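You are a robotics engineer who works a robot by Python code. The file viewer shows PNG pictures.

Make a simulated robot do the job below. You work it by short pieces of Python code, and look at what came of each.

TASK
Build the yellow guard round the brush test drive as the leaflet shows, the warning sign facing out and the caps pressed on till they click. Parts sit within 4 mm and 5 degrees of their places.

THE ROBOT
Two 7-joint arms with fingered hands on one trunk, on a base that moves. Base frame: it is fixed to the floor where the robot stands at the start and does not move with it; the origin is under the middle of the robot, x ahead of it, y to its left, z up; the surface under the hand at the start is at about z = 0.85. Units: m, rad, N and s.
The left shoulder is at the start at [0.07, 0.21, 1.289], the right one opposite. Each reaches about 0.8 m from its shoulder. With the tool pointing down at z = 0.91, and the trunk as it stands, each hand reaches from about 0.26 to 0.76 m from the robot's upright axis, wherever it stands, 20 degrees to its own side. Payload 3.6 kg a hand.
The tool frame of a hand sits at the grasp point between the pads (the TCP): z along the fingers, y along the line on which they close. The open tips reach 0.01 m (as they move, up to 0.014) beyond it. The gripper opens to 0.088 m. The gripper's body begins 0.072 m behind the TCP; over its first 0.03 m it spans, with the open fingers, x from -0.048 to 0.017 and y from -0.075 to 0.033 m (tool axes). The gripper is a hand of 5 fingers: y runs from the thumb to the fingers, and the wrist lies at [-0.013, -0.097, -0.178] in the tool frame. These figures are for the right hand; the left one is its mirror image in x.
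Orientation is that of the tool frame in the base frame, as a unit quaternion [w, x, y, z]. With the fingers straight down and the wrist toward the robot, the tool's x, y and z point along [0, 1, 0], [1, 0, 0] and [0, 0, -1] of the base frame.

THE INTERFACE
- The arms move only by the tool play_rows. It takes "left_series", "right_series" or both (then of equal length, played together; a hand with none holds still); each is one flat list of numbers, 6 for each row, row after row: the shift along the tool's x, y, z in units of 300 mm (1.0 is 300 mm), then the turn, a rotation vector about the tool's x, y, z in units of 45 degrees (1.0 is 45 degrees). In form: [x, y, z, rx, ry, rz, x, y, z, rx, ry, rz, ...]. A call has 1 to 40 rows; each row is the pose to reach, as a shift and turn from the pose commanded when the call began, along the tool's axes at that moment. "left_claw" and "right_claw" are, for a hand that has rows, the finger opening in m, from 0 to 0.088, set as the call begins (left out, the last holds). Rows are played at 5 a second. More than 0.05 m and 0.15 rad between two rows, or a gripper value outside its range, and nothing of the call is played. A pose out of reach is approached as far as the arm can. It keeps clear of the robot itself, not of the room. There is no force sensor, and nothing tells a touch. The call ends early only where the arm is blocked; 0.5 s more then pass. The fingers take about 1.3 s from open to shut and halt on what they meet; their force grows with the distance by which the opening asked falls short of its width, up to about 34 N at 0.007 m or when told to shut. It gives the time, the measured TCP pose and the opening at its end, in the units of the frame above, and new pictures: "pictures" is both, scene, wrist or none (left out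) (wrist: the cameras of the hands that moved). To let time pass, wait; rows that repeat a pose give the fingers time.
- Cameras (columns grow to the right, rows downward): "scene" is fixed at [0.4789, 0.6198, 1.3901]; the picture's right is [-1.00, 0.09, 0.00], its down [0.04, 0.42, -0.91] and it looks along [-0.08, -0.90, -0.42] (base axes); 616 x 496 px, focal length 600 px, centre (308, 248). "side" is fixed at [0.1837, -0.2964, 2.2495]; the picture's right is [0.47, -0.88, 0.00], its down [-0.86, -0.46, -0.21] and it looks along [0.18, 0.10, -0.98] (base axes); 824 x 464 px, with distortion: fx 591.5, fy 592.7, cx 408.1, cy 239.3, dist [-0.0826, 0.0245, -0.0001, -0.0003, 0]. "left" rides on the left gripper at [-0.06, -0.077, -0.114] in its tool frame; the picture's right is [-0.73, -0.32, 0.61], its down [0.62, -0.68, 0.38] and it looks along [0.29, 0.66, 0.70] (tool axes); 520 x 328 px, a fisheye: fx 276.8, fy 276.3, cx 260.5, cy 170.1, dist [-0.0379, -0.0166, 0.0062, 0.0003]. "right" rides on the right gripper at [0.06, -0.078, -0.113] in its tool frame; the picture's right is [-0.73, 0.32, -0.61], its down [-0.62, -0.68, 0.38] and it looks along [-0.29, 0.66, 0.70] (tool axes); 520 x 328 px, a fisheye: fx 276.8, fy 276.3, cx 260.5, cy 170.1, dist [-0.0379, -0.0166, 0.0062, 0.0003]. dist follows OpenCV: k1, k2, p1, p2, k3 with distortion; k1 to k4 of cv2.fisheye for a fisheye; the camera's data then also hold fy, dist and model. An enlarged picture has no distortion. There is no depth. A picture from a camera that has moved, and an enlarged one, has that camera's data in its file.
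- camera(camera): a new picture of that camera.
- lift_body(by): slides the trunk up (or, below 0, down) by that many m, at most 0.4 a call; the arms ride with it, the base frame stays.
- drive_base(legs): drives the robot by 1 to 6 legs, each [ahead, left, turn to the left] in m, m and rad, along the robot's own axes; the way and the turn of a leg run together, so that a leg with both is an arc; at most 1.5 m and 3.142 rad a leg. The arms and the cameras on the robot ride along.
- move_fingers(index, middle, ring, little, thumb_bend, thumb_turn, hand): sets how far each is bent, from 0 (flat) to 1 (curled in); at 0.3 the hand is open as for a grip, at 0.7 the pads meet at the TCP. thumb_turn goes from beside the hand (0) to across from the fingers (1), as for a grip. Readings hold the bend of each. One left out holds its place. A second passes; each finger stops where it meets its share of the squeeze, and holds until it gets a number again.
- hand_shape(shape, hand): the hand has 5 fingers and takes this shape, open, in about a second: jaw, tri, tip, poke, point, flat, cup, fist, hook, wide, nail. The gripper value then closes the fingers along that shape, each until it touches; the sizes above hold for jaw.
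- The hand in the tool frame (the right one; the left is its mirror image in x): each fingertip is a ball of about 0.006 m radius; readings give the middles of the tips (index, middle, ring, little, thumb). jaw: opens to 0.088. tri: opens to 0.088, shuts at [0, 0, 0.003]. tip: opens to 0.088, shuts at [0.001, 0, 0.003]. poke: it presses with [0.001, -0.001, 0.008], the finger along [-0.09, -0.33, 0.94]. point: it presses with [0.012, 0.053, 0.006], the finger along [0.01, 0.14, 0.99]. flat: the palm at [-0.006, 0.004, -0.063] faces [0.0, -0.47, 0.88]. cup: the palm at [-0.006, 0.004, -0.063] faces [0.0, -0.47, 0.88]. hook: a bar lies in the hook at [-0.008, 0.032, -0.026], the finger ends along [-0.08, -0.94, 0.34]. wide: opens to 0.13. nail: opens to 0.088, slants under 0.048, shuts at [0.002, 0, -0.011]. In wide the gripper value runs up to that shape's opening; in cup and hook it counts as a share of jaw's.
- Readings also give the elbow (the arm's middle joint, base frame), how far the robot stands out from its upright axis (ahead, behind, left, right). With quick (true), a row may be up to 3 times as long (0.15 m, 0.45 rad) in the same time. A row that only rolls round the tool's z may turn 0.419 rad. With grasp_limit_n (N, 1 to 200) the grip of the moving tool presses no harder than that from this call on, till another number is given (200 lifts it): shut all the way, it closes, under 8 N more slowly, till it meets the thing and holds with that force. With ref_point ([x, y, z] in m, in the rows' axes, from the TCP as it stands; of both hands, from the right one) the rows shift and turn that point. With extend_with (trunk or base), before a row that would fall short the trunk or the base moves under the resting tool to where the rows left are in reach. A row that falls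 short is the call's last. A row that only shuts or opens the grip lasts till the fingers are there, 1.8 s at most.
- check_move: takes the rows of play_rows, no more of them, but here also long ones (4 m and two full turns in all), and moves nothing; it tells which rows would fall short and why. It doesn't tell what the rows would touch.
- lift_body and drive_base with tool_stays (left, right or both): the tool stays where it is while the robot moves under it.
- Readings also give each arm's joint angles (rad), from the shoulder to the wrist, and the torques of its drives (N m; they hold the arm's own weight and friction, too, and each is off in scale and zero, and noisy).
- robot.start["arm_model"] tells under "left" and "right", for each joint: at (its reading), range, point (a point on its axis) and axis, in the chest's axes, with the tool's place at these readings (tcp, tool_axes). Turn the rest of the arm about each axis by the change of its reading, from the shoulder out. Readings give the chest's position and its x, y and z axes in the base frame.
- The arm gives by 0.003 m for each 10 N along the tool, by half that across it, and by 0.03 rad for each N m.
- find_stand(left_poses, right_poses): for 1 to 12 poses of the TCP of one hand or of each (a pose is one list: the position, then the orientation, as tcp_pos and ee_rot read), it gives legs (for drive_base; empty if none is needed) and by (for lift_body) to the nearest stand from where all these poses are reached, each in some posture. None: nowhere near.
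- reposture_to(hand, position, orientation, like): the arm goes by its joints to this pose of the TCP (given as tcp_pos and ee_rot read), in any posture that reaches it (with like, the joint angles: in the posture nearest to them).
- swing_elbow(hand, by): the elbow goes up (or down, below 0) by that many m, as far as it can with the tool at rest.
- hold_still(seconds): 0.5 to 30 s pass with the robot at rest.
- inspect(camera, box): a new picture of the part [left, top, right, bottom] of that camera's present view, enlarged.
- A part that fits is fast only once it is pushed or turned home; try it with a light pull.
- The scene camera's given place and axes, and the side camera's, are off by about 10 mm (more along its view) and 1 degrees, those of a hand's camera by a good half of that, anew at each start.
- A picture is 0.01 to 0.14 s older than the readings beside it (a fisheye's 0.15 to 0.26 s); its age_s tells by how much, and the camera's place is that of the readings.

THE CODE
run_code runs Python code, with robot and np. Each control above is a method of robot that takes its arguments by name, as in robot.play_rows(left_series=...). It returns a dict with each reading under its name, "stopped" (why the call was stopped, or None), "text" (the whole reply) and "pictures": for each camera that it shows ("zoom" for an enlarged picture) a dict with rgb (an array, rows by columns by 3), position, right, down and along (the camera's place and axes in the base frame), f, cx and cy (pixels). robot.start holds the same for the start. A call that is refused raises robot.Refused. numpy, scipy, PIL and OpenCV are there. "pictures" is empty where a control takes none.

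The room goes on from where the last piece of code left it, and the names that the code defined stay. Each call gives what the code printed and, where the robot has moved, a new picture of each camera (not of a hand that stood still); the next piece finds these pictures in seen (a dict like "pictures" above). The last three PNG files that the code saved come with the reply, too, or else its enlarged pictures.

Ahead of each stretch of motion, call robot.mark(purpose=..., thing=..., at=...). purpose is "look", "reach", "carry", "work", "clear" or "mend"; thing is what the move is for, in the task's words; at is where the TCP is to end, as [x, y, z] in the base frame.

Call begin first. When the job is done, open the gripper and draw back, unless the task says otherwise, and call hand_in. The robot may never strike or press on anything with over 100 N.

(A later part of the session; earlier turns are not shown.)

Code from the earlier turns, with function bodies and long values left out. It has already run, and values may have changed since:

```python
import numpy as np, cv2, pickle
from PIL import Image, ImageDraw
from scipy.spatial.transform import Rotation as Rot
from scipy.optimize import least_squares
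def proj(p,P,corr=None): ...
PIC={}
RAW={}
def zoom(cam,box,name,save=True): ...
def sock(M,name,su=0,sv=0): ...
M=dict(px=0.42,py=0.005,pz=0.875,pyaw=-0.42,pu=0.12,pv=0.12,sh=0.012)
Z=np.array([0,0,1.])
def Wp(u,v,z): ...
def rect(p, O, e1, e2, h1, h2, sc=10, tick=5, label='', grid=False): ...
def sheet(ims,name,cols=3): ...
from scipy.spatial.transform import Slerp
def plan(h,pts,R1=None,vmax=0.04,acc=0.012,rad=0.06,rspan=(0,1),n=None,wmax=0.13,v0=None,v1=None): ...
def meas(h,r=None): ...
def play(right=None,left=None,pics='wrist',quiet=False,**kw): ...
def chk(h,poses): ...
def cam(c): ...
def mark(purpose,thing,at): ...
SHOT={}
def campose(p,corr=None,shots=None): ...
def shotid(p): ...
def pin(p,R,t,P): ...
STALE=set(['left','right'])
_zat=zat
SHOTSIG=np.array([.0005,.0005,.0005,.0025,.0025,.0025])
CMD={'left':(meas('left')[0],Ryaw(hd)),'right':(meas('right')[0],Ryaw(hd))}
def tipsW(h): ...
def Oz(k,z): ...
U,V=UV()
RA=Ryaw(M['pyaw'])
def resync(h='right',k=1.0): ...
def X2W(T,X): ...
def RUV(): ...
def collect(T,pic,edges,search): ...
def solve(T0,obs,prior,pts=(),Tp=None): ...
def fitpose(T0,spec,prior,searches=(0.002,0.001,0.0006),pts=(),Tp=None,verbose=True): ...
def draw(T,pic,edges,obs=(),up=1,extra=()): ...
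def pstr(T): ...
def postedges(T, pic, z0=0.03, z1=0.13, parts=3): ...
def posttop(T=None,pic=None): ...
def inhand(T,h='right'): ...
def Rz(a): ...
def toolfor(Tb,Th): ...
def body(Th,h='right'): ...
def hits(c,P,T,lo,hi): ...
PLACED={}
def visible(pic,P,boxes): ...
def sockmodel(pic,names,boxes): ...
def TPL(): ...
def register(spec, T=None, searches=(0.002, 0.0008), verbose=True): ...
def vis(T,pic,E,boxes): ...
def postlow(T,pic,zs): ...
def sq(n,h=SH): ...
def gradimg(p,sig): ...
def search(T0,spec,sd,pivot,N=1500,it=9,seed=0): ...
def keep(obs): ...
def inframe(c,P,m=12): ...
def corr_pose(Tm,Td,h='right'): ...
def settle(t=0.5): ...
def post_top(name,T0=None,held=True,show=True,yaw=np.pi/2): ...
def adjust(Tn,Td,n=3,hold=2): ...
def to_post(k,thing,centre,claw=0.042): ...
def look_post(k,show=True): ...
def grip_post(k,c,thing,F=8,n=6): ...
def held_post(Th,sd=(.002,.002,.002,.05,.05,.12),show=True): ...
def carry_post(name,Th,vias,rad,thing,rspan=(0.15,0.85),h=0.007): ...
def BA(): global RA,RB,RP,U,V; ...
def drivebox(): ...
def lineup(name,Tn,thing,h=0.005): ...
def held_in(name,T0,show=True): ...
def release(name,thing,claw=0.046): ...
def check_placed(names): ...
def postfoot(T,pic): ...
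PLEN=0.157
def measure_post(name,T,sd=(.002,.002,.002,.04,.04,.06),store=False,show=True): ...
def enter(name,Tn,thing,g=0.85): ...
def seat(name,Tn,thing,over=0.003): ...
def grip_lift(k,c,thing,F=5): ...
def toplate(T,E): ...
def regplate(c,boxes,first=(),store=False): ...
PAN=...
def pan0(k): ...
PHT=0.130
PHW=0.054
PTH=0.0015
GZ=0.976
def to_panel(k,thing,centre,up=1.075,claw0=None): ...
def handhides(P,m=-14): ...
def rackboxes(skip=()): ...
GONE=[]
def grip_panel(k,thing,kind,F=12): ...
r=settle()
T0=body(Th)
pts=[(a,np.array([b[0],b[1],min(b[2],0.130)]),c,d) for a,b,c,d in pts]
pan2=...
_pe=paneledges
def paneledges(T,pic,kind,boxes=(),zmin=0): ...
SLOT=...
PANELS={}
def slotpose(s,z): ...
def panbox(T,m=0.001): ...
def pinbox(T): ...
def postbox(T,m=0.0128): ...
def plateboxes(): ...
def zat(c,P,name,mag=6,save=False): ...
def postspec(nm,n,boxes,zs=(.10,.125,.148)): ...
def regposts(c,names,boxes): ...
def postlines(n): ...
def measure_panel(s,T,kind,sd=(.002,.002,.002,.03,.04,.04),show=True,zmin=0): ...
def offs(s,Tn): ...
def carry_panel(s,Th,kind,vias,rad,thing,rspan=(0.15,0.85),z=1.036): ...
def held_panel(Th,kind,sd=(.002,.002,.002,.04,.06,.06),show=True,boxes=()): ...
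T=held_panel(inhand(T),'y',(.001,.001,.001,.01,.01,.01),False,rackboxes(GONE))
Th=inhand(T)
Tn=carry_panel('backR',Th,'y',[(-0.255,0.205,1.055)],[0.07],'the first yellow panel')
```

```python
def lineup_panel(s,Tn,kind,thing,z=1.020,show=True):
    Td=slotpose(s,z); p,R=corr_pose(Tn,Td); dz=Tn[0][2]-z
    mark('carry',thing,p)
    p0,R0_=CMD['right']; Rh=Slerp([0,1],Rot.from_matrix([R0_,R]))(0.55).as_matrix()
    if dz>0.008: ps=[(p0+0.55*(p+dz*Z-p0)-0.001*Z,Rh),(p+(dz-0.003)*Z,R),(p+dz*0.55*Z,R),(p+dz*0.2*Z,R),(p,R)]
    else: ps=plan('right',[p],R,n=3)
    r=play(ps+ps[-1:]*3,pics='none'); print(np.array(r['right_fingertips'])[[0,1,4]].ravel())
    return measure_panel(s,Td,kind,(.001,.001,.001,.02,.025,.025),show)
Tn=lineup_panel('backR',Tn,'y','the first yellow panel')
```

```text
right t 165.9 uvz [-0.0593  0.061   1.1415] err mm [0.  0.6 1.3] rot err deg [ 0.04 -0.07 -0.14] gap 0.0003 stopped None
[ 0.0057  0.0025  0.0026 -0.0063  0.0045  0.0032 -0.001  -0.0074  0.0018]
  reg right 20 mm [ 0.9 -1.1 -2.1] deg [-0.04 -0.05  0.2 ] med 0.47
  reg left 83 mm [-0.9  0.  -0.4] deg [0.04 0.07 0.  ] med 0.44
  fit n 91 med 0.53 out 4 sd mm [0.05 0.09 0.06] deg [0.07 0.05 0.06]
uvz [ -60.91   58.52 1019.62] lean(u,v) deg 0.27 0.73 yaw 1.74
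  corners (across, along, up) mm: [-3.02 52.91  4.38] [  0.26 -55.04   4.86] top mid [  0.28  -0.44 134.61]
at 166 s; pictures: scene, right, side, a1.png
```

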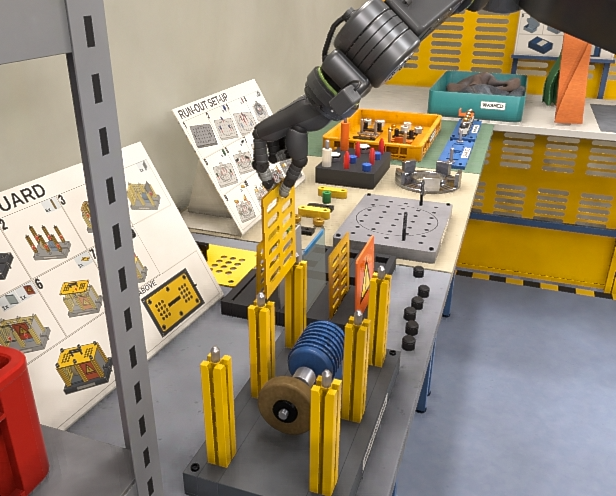

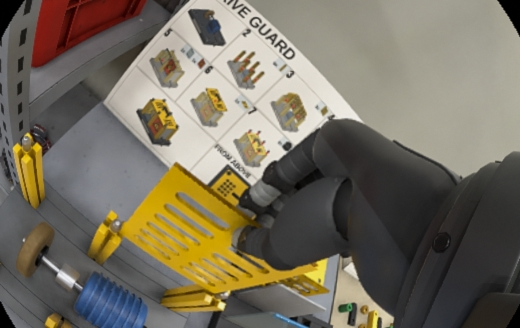

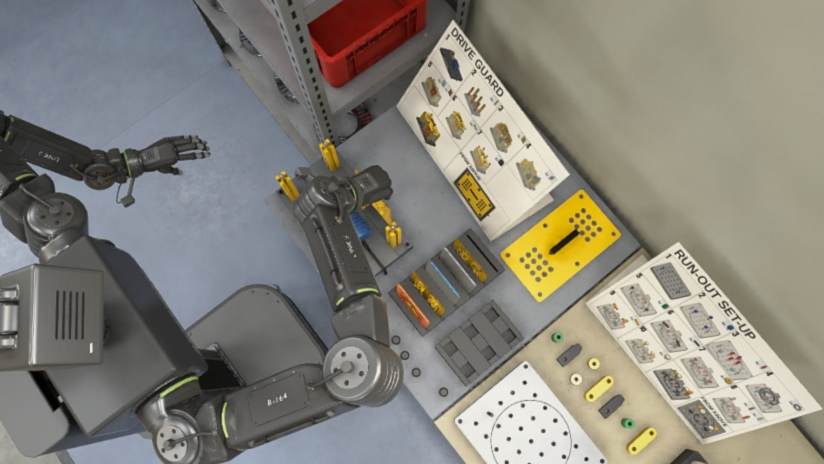

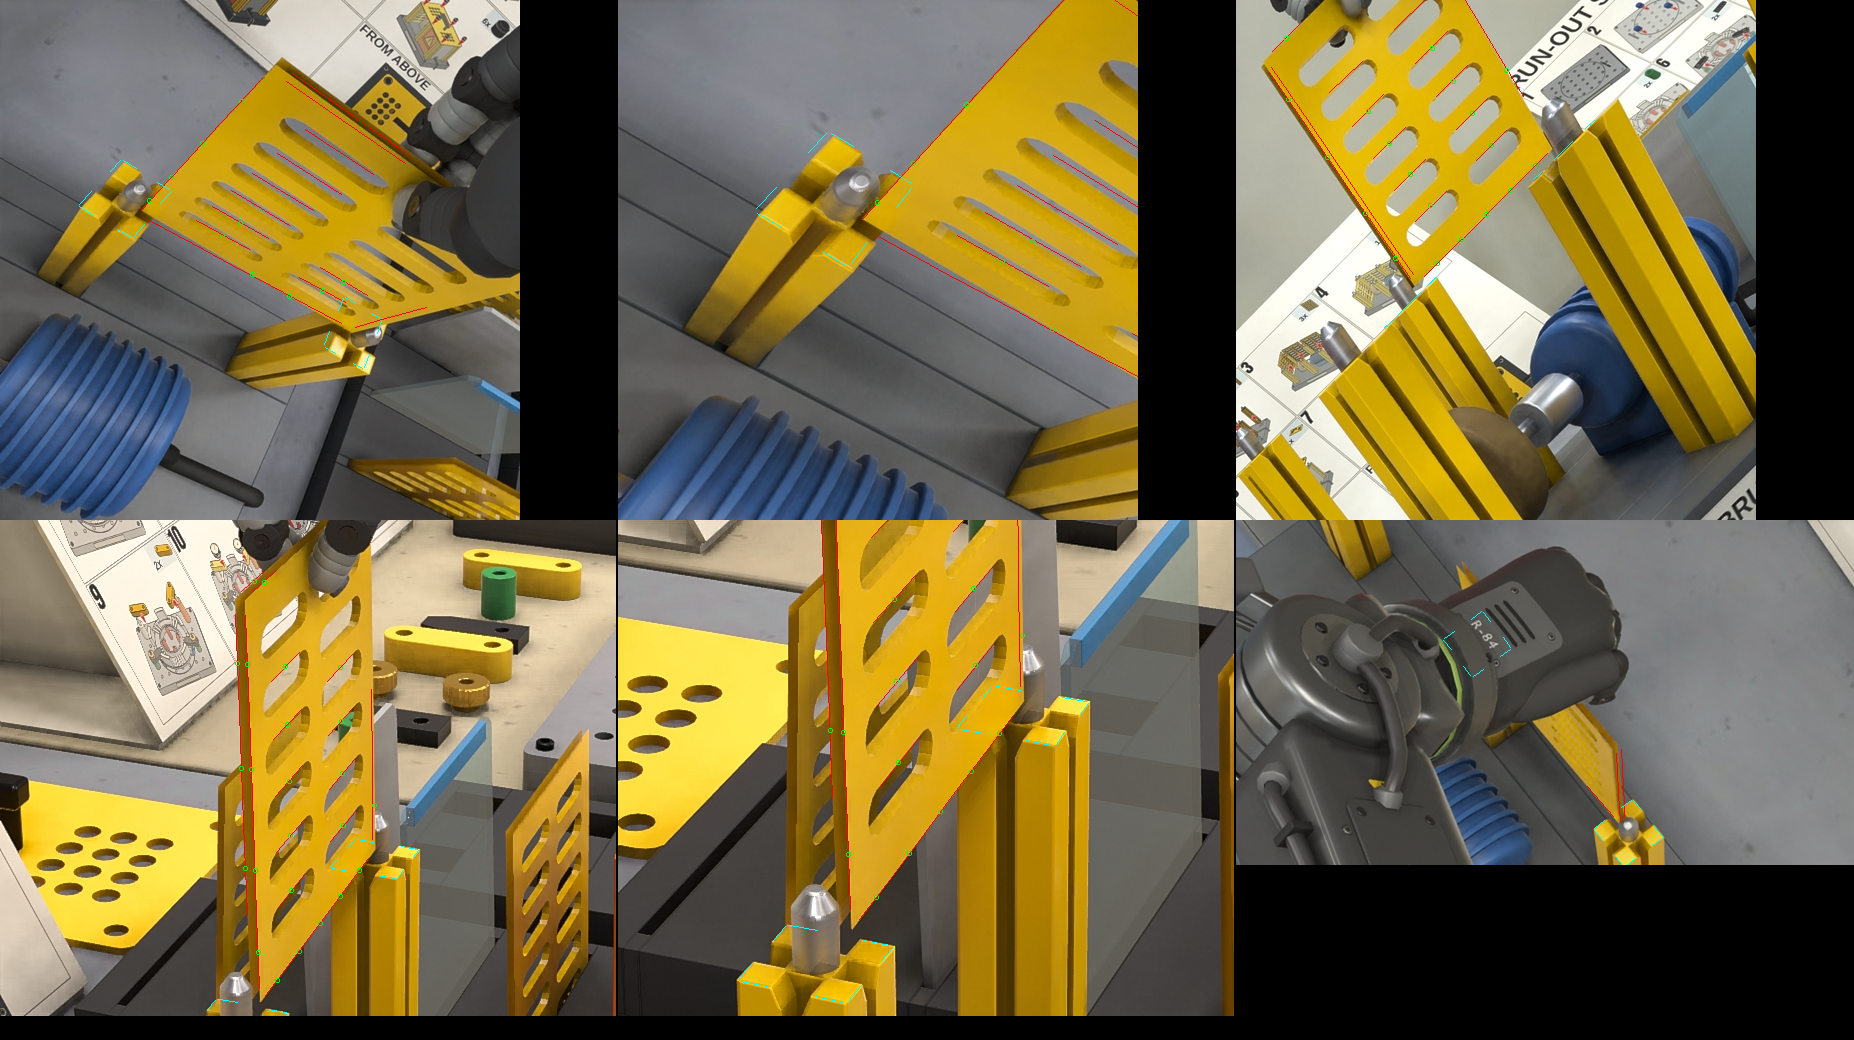

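```python
def register(spec,T=None,searches=(0.0008,0.0007),verbose=True):
    T=TPL() if T is None else T
    spec=[(n,e) for n,e in spec if len(e)]
    if not spec: return []
    sid=shotid(PIC[spec[0][0]]); SHOT[sid]=np.zeros(6); x=np.zeros(6)
    piv=T[1].T@(campose(PIC[spec[0][0]])[1]-T[0])
    Ts=search(T,spec,[.0009,.0009,.0009,.003,.003,.003],piv,N=900,it=8)
    for k,sr in enumerate((0.0007,0.0007,0.0006)):
        obs=[o for n,ed in spec for o in collect(Ts if k==0 else T,n,ed,sr)]
        def res(x):
            cp={n:campose(PIC[n],None,{sid:x}) for n,_ in spec}; r=[]
            for n,A,B,uv,s in obs:
                a,b=pin(PIC[n],*cp[n],X2W(T,[A,B])); d=(b-a)/np.linalg.norm(b-a); r.append(((uv-a)[0]*d[1]-(uv-a)[1]*d[0])/max(s,1.0))
            return np.r_[r,x/(SHOTSIG*1.3)]
        s=least_squares(res,x,loss='soft_l1',x_scale=1e-3); x=s.x; SHOT[sid]=x
    if verbose: print('  reg',sid[0],len(obs),'of',sum(len(e) for n,e in spec),'mm',np.round(x[:3]*1e3,1),'deg',np.round(np.degrees(x[3:]),2),'med',round(float(np.median(np.abs(s.fun[:-6]))),2) if obs else None)
    return obs
r=settle(); print(np.array(r['right_fingertips'])[[0,1,4]].ravel())
Tn=measure_panel('backR',Tn,'y',(.0015,.0015,.0015,.02,.025,.03))
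```

```text
[ 0.0057  0.0025  0.0026 -0.0067  0.0022  0.0036 -0.001  -0.0074  0.0018]
  reg right 59 of 65 mm [-1.4 -1.   0.1] deg [ 0.17 -0.15  0.18] med 0.2
  reg left 82 of 87 mm [-0.9  0.1 -0.4] deg [ 0.03  0.06 -0.01] med 0.37
  fit n 115 med 0.43 out 1 sd mm [0.04 0.08 0.06] deg [0.06 0.03 0.05]
uvz [ -61.31   57.66 1020.2 ] lean(u,v) deg 0.99 0.87 yaw 1.65
  corners (across, along, up) mm: [-3.81 52.5   4.28] [ -0.67 -55.43   6.11] top mid [ -0.26   0.79 135.16]
at 166 s; pictures: scene, side, a1.png
```

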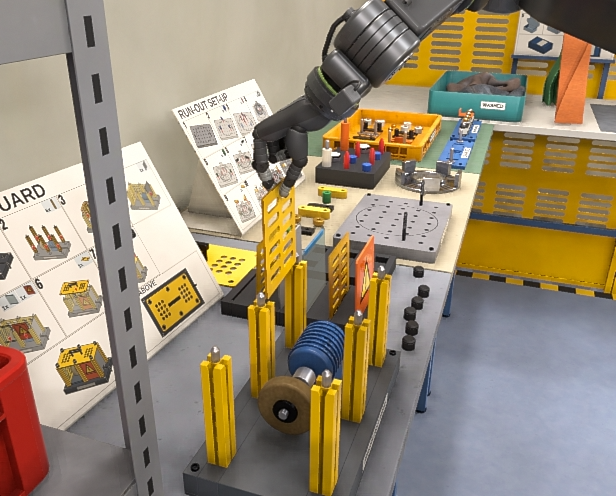

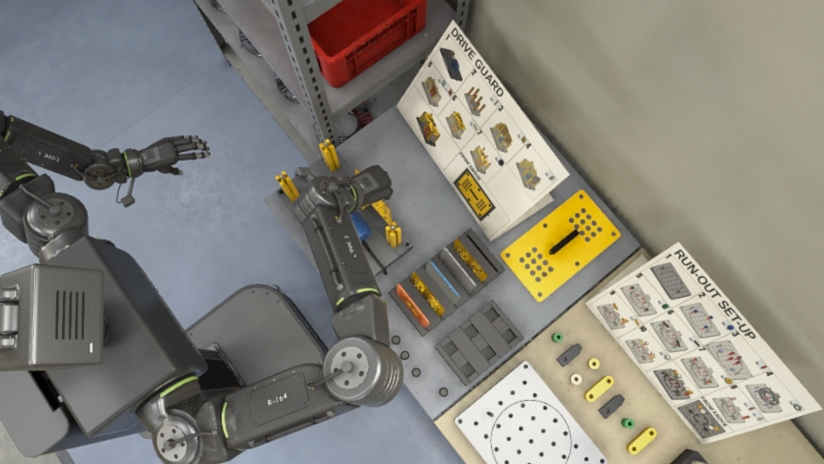

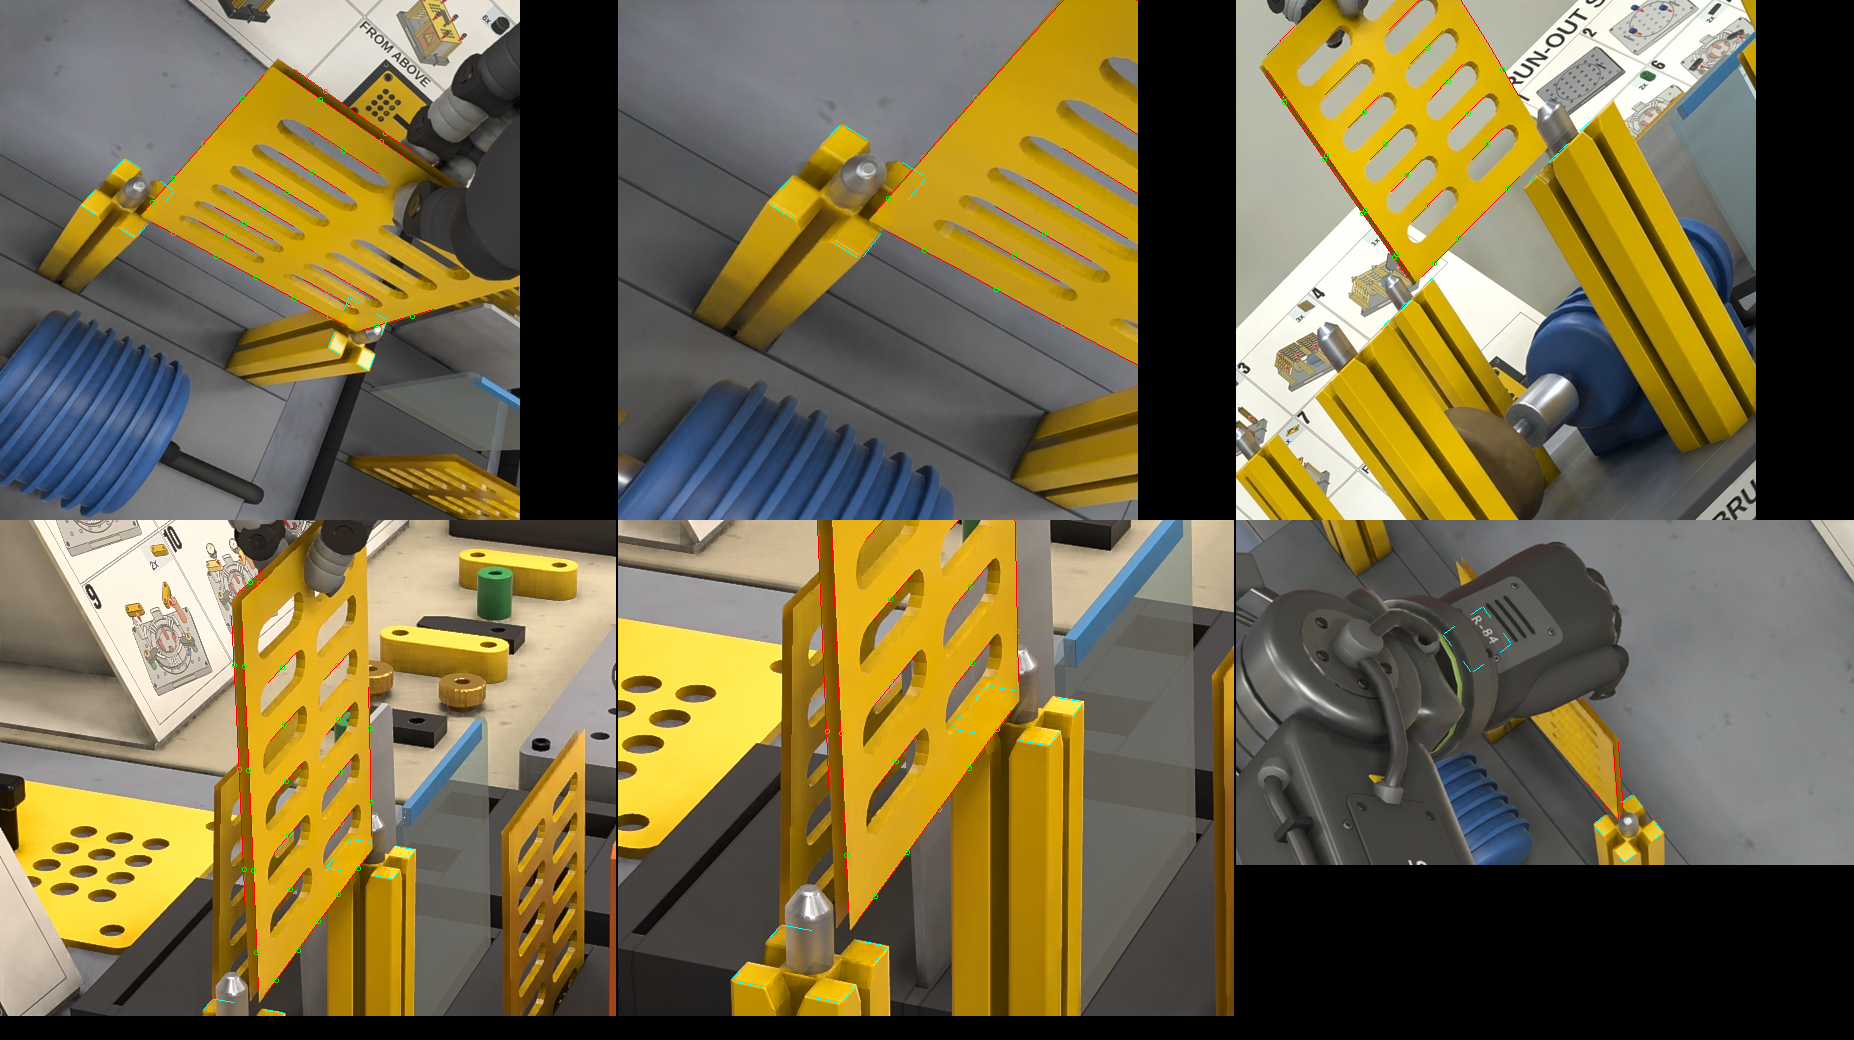

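```python
Tn=lineup_panel('backR',Tn,'y','the first yellow panel',z=1.0175)
```

```text
right t 167.7 uvz [-0.0607  0.0611  1.1386] err mm [-0.8  0.3  1.1] rot err deg [ 0.2  -0.1   0.22] gap 0.0 stopped None
[ 0.0068  0.0032  0.0032 -0.0075  0.0041  0.0032 -0.001  -0.0074  0.0018]
  reg right 62 of 87 mm [-0.2  0.3  0.3] deg [ 0.07 -0.08 -0.03] med 0.22
  reg left 81 of 87 mm [-0.8  0.2 -0.5] deg [ 0.04  0.06 -0.01] med 0.35
  fit n 117 med 0.31 out 1 sd mm [0.03 0.07 0.05] deg [0.06 0.03 0.04]
uvz [ -60.54   59.23 1017.11] lean(u,v) deg 0.53 0.17 yaw 1.32
  corners (across, along, up) mm: [-1.92 53.29  1.62] [  0.58 -54.68   2.61] top mid [ -0.28   0.51 132.11]
at 168 s; pictures: scene, side, a1.png
```

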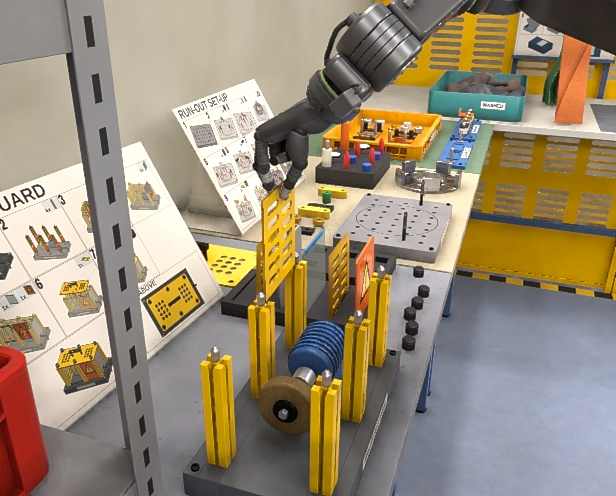

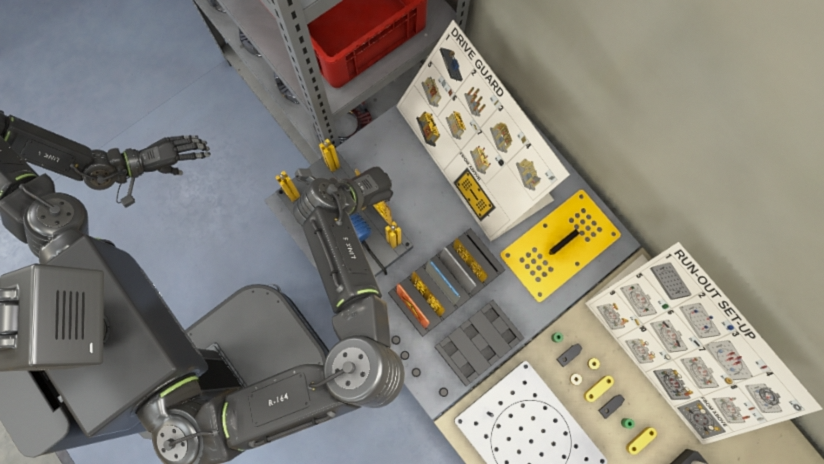

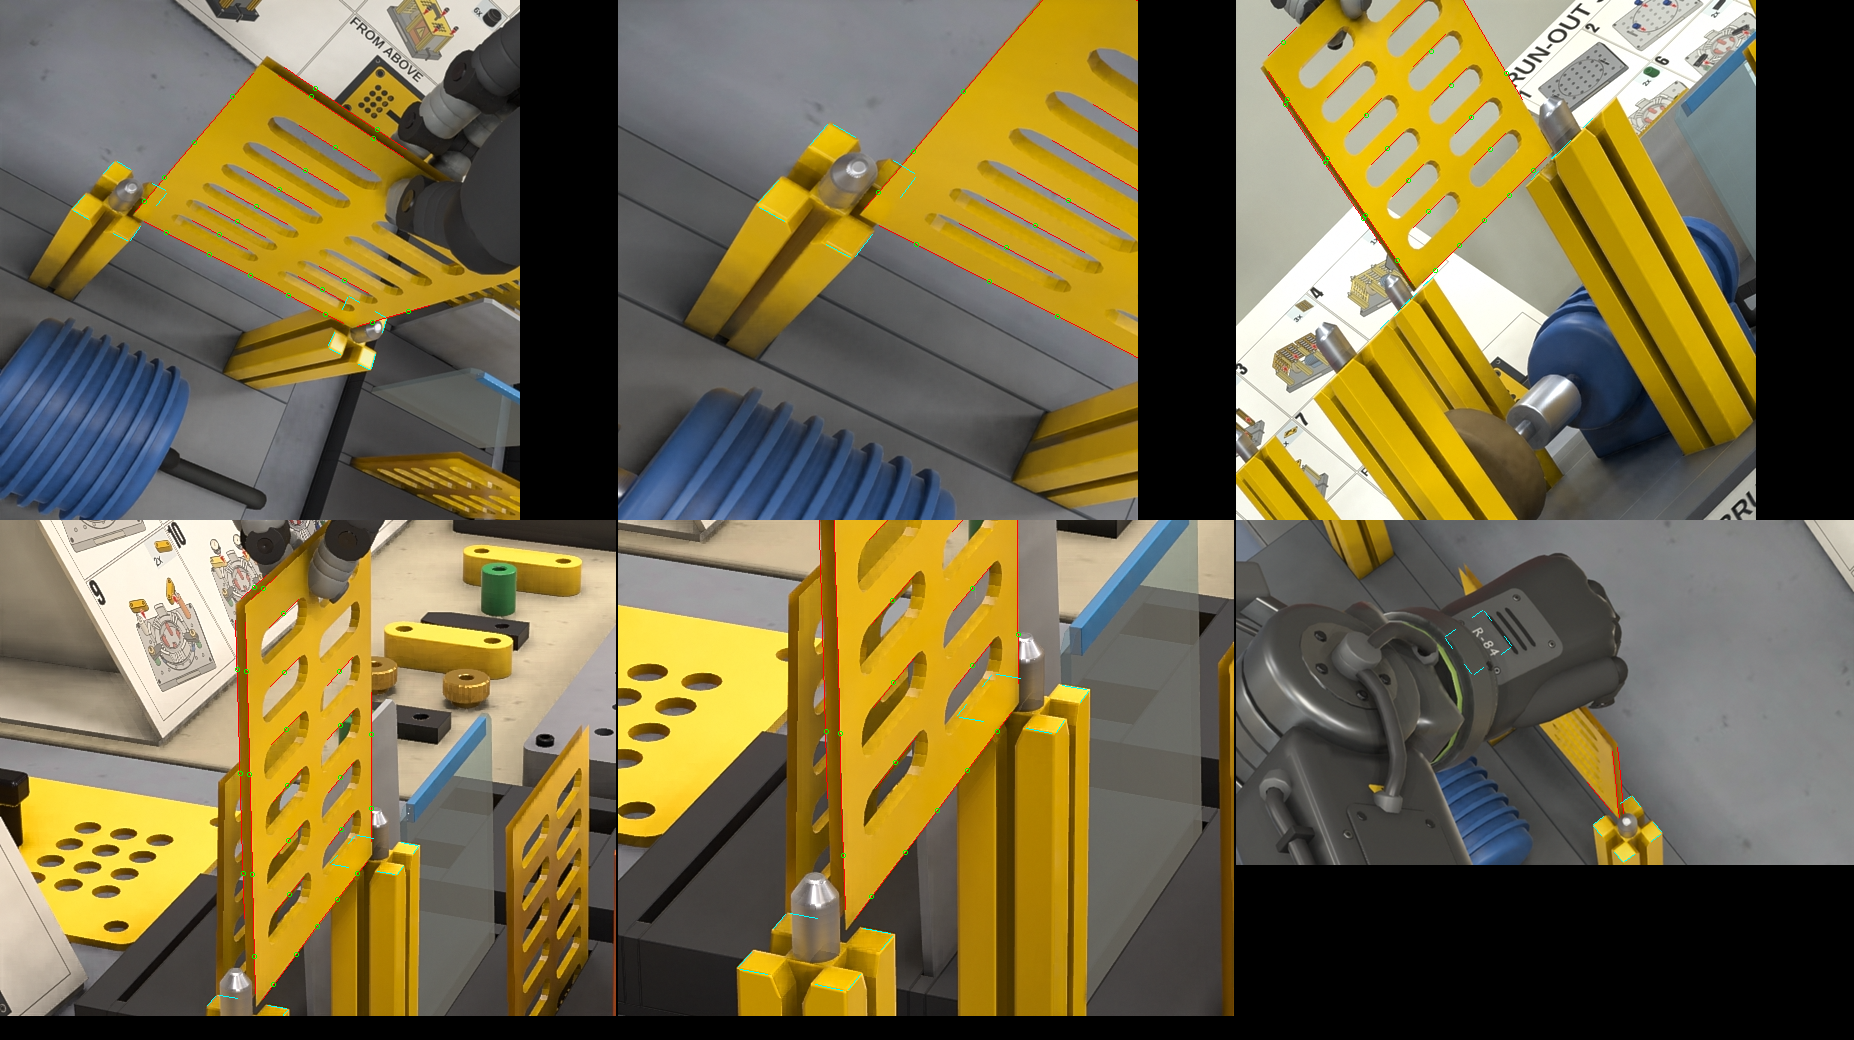

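```python
def enter_panel(s,Tn,kind,thing,z=1.000):
    Td=slotpose(s,z); p,R=corr_pose(Tn,Td); dz=Tn[0][2]-z
    mark('work',thing,p)
    ps=[(p+f*dz*Z,R) for f in(0.97,0.85,0.65,0.4,0.15,0)]
    r=play(ps+ps[-1:]*2,pics='none'); print(np.array(r['right_fingertips'])[[0,1,4]].ravel(),r['right_joint torques'])
    return measure_panel(s,Td,kind,(.001,.001,.004,.02,.025,.025))
Tn=enter_panel('backR',Tn,'y','the first yellow panel')
```

```text
right t 169.4 uvz [-0.0612  0.0622  1.1204] err mm [-0.9  1.1 -0. ] rot err deg [ 0.16 -0.03  0.07] gap 0.0003 stopped None
[ 0.0068  0.0029  0.0048 -0.0086  0.0035  0.0025  0.     -0.0073  0.0016] [11.4, 0.69, 9.01, -2.37, -0.36, 0.05, 0.06]
  reg right 59 of 64 mm [-0.2 -0.3  0.2] deg [ 0.12 -0.12  0.11] med 0.28
  reg left 81 of 87 mm [-0.7  0.3 -0.4] deg [ 0.05  0.04 -0.02] med 0.4
  fit n 83 med 0.5 out 1 sd mm [0.05 0.13 0.07] deg [0.09 0.04 0.08]
uvz [-60.64  59.9  999.61] lean(u,v) deg -0.02 0.33 yaw -0.91
  corners (across, along, up) mm: [  0.86  53.2  -15.38] [ -0.85 -54.78 -15.41] top mid [  0.76  -0.84 114.6 ]
at 169 s; pictures: scene, right, side, a1.png
```

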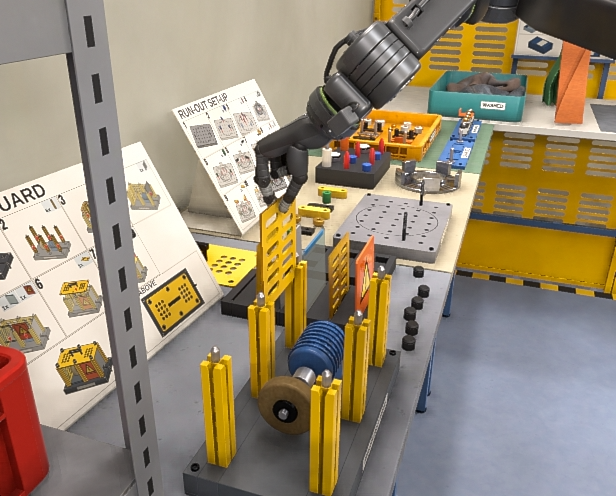

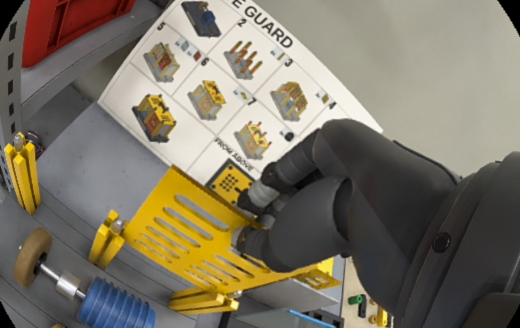

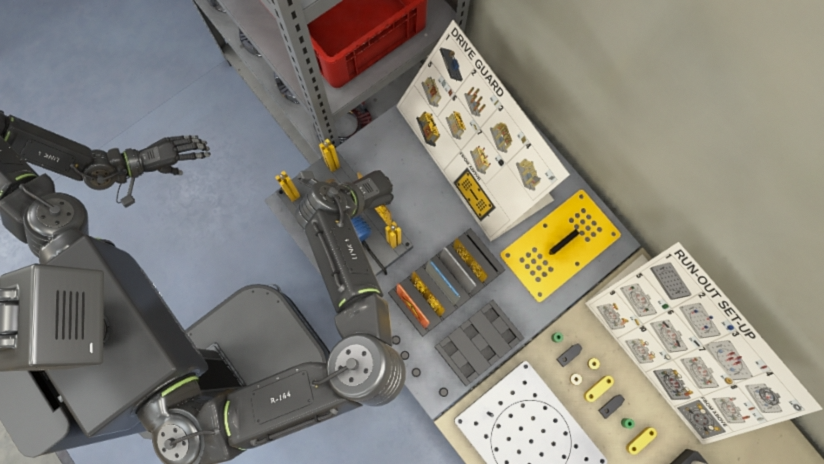

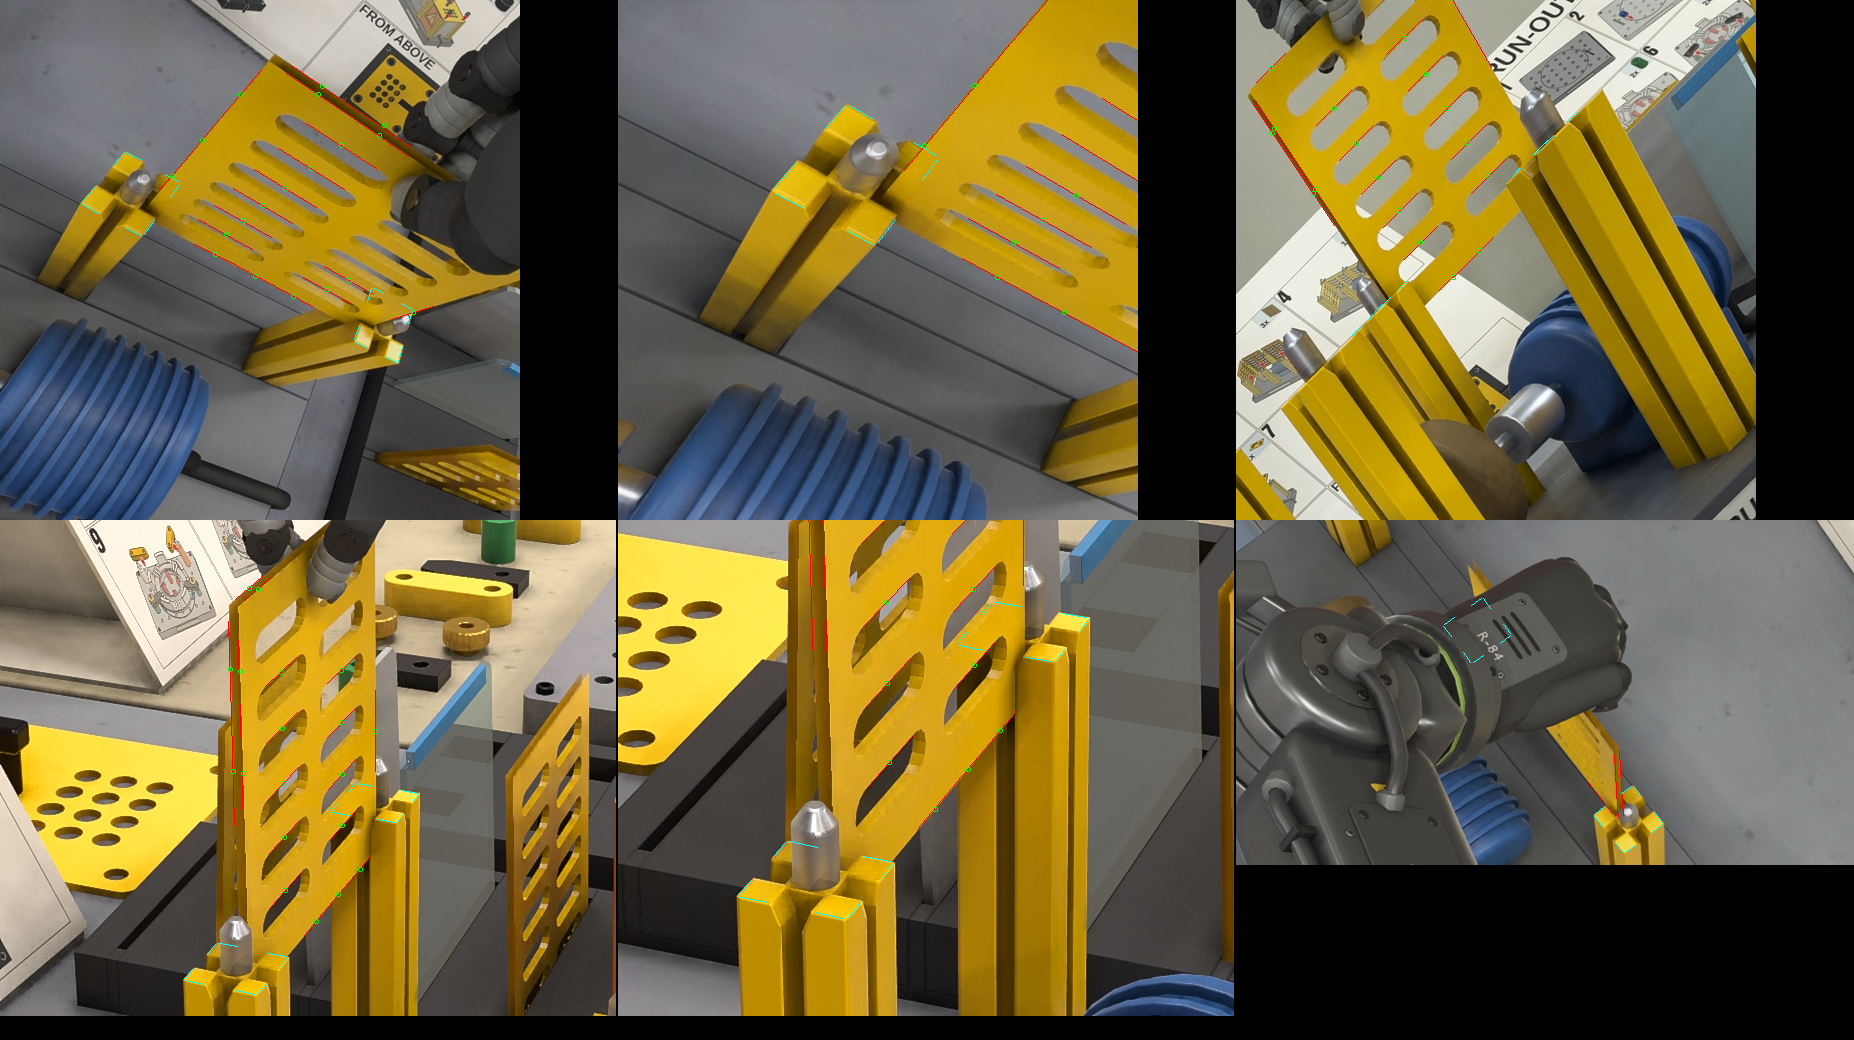

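```python
def slide_panel(s,Tn,kind,thing,over=0.002,show=True):
    Td=slotpose(s,M['pz']); p,R=CMD['right']; top=X2W(Tn,[0,0,0.118])-Td[0]
    pe=p-0.6*np.r_[top[:2],0]-(Tn[0][2]-M['pz']+over)*Z
    ps=plan('right',[pe],R,vmax=0.018,acc=0.006,v1=0.003)
    t=chk('right',ps)
    if not t.startswith('every'): print(t); return
    mark('work',thing,pe)
    r=play(ps+ps[-1:]*2,pics='none'); print(len(ps),np.array(r['right_fingertips'])[[0,1,4]].ravel(),r['right_joint torques'])
    T0=Td; zat('right',X2W(T0,[0,0.01,0.075]),'g1',2.6); zat('scene',X2W(T0,[0,0,0.065]),'gc',4); zat('left',X2W(T0,[0,0,0.06]),'gl',4)
    bx=plateboxes(); f=lambda T,n:paneledges(T,n,kind,bx); spec=[(n,f) for n in('g1','gc','gl')]
    Ts=search(T0,spec,[.001,.001,.003,.005,.005,.005],[0,0,0.06]); Tn,obs=fitpose(Ts,spec,[.002,.002,.005,.02,.02,.02],(0.001,0.0007)); print(pstr(Tn))
    if show: sheet([draw(Tn,n,f(Tn,n),obs) for n,_ in spec],'a1')
    return Tn
Tn=slide_panel('backR',Tn,'y','the first yellow panel')
```

```text
right t 172.1 uvz [-0.0592  0.0625  1.0041] err mm [0.6 1.9 2. ] rot err deg [ 0.   -0.    0.07] gap 0.0 stopped None
11 [ 0.0057  0.0023  0.0033 -0.0086  0.0035  0.0025 -0.0005 -0.007   0.0025] [9.93, 0.4, 6.94, -1.43, -0.09, 0.06, -0.05]
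  fit n 20 med 0.28 out 0 sd mm [0.16 2.   0.37] deg [0.73 0.08 0.41]
uvz [-59.78  59.9  882.42] lean(u,v) deg -0.87 0.15 yaw -0.40
at 172 s; pictures: scene, right, side, a1.png
```

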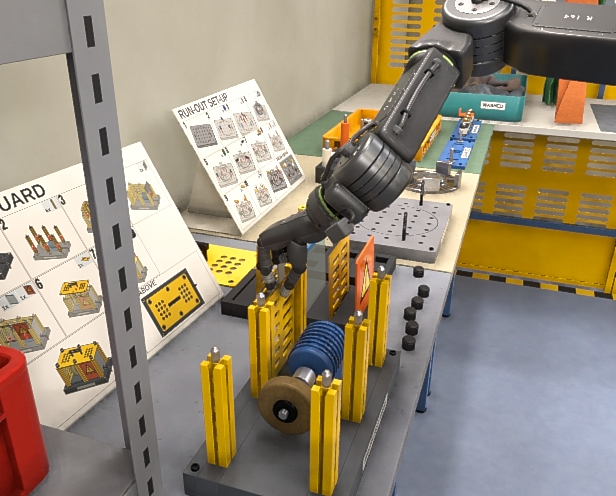

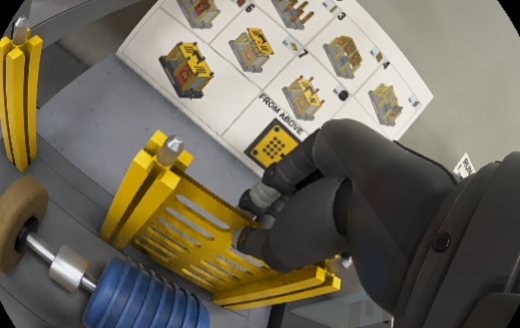

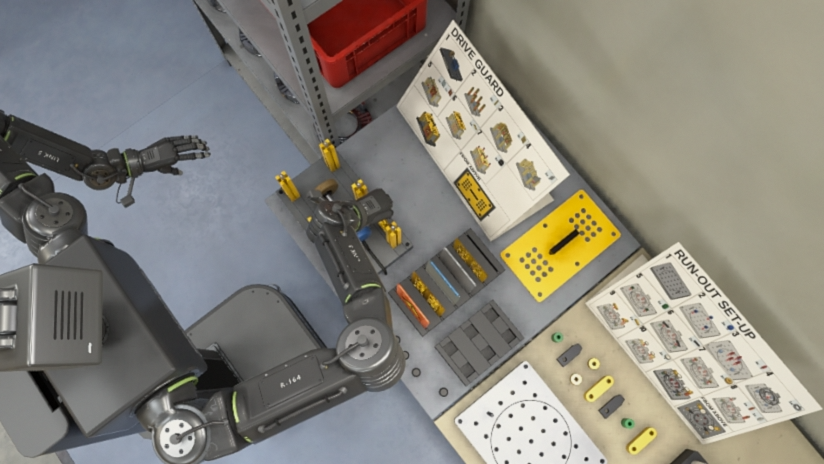

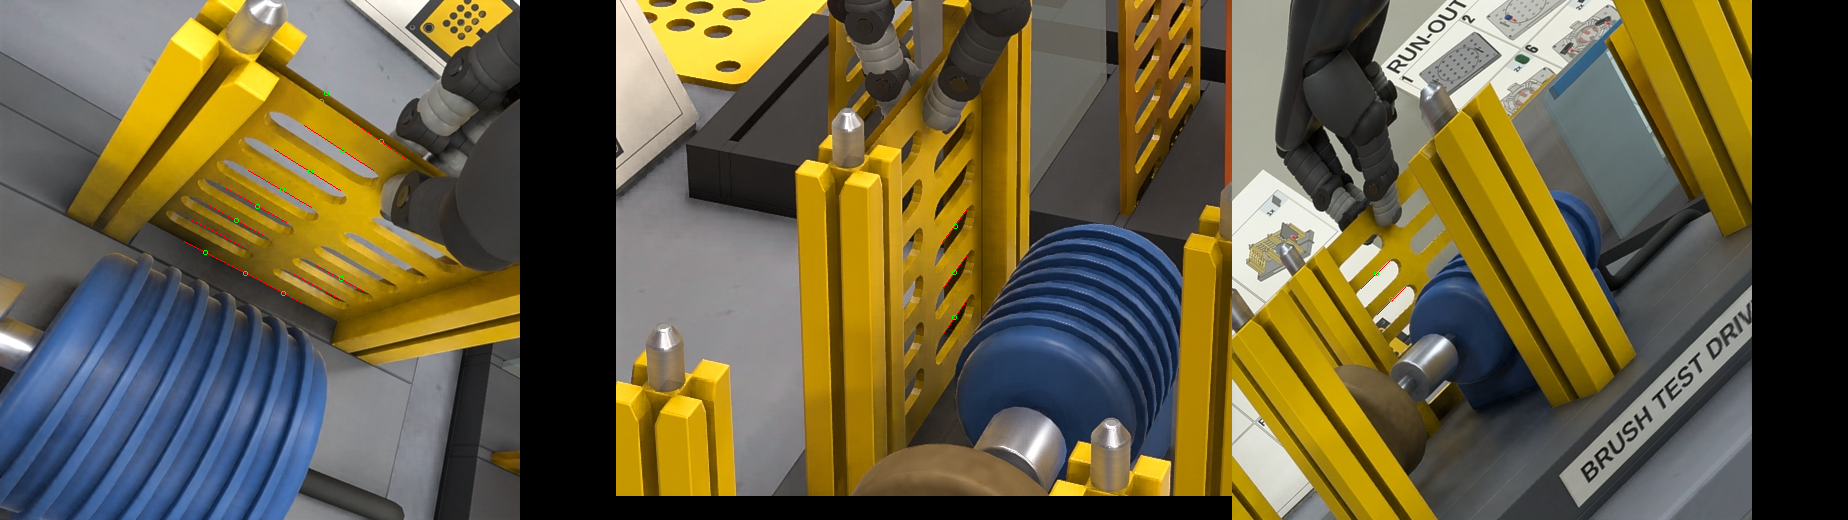

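```python
def release_panel(s,thing):
    p,R=CMD['right']; p=p+0.0015*Z; mark('clear',thing,p)
    r=play([(p,R)]*3,pics='none',right_claw=0.024,quiet=True); print('gap',r['right_finger_gap'])
    PANELS[s]=slotpose(s,M['pz'])
def to_panel(k,thing,up=1.07):
    tgt=Wp(-0.2695,PAN[k][0]+0.001,GZ)
    p0=CMD['right'][0]; a=p0.copy(); a[2]=up; b=tgt.copy(); b[2]=up-0.01
    ps=plan('right',[a,b,tgt],RA,vmax=0.04,rad=[0.025,0.04],rspan=(0.2,0.75),v1=0.007)
    t=chk('right',ps)
    if not t.startswith('every'): print(t); return
    mark('reach',thing,tgt)
    r=play(ps+ps[-1:],pics='none'); return np.abs(meas('right')[0]-tgt).max()<0.003
def grip_panel(k,thing,kind,F=6,n=6):
    p,R=CMD['right']; mark('reach',thing,p)
    r=play([(p,R)]*n,pics='none',right_claw=0.0,grasp_limit_n=F); print(np.array(r['right_fingertips'])[[0,1,4]].ravel())
    if r['right_finger_gap']>0.004: r=settle(); print(r['right_finger_gap'])
    Th=inhand((pan0(k)[0],RUV())); GONE.append(k)
    p=p+0.05*Z; mark('carry',thing,p)
    ps=plan('right',[p],R,vmax=0.02,acc=0.006)
    r=play(ps+ps[-1:]*2,pics='none'); print(np.array(r['right_fingertips'])[[0,1,4]].ravel())
    return held_panel(Th,kind,boxes=rackboxes(GONE)+plateboxes())
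release_panel('backR','the first yellow panel')
if to_panel('y2','the second yellow panel'):
    zat('scene',meas('right')[0]-0.01*Z,'a3',6,True)
    T=grip_panel('y2','the second yellow panel','y')
```

```text
gap 0.022
right t 176.5 uvz [-0.2695  0.1654  0.978 ] err mm [-0.  -0.1  2. ] rot err deg [-0.1  -0.06 -0.24] gap 0.0249 stopped None
right t 179.1 uvz [-0.2694  0.1654  0.9782] err mm [ 0.1 -0.1  2.2] rot err deg [-0.1  -0.06 -0.24] gap 0.0 stopped None
[ 0.007   0.0023  0.0041 -0.0076  0.003   0.003   0.0001 -0.0089  0.0021]
right t 180.8 uvz [-0.2714  0.1674  1.0261] err mm [-1.9  1.9  0.1] rot err deg [-0.1  -0.06 -0.24] gap 0.0 stopped None
[ 0.0069  0.0024  0.0035 -0.0079  0.0045  0.0025  0.0001 -0.0089  0.0021]
  fit n 18 med 0.32 out 2 sd mm [0.62 0.11 2.18] deg [0.09 0.48 0.34]
uvz [-272.48  150.5   897.12] lean(u,v) deg 0.70 7.54 yaw 0.40
tips in panel frame [  2.7   6.4 127.    4.5  -8.4 128.1  -8.7  -0.2 126.8]
at 181 s; pictures: scene, right, side, a3.png, a1.png
```

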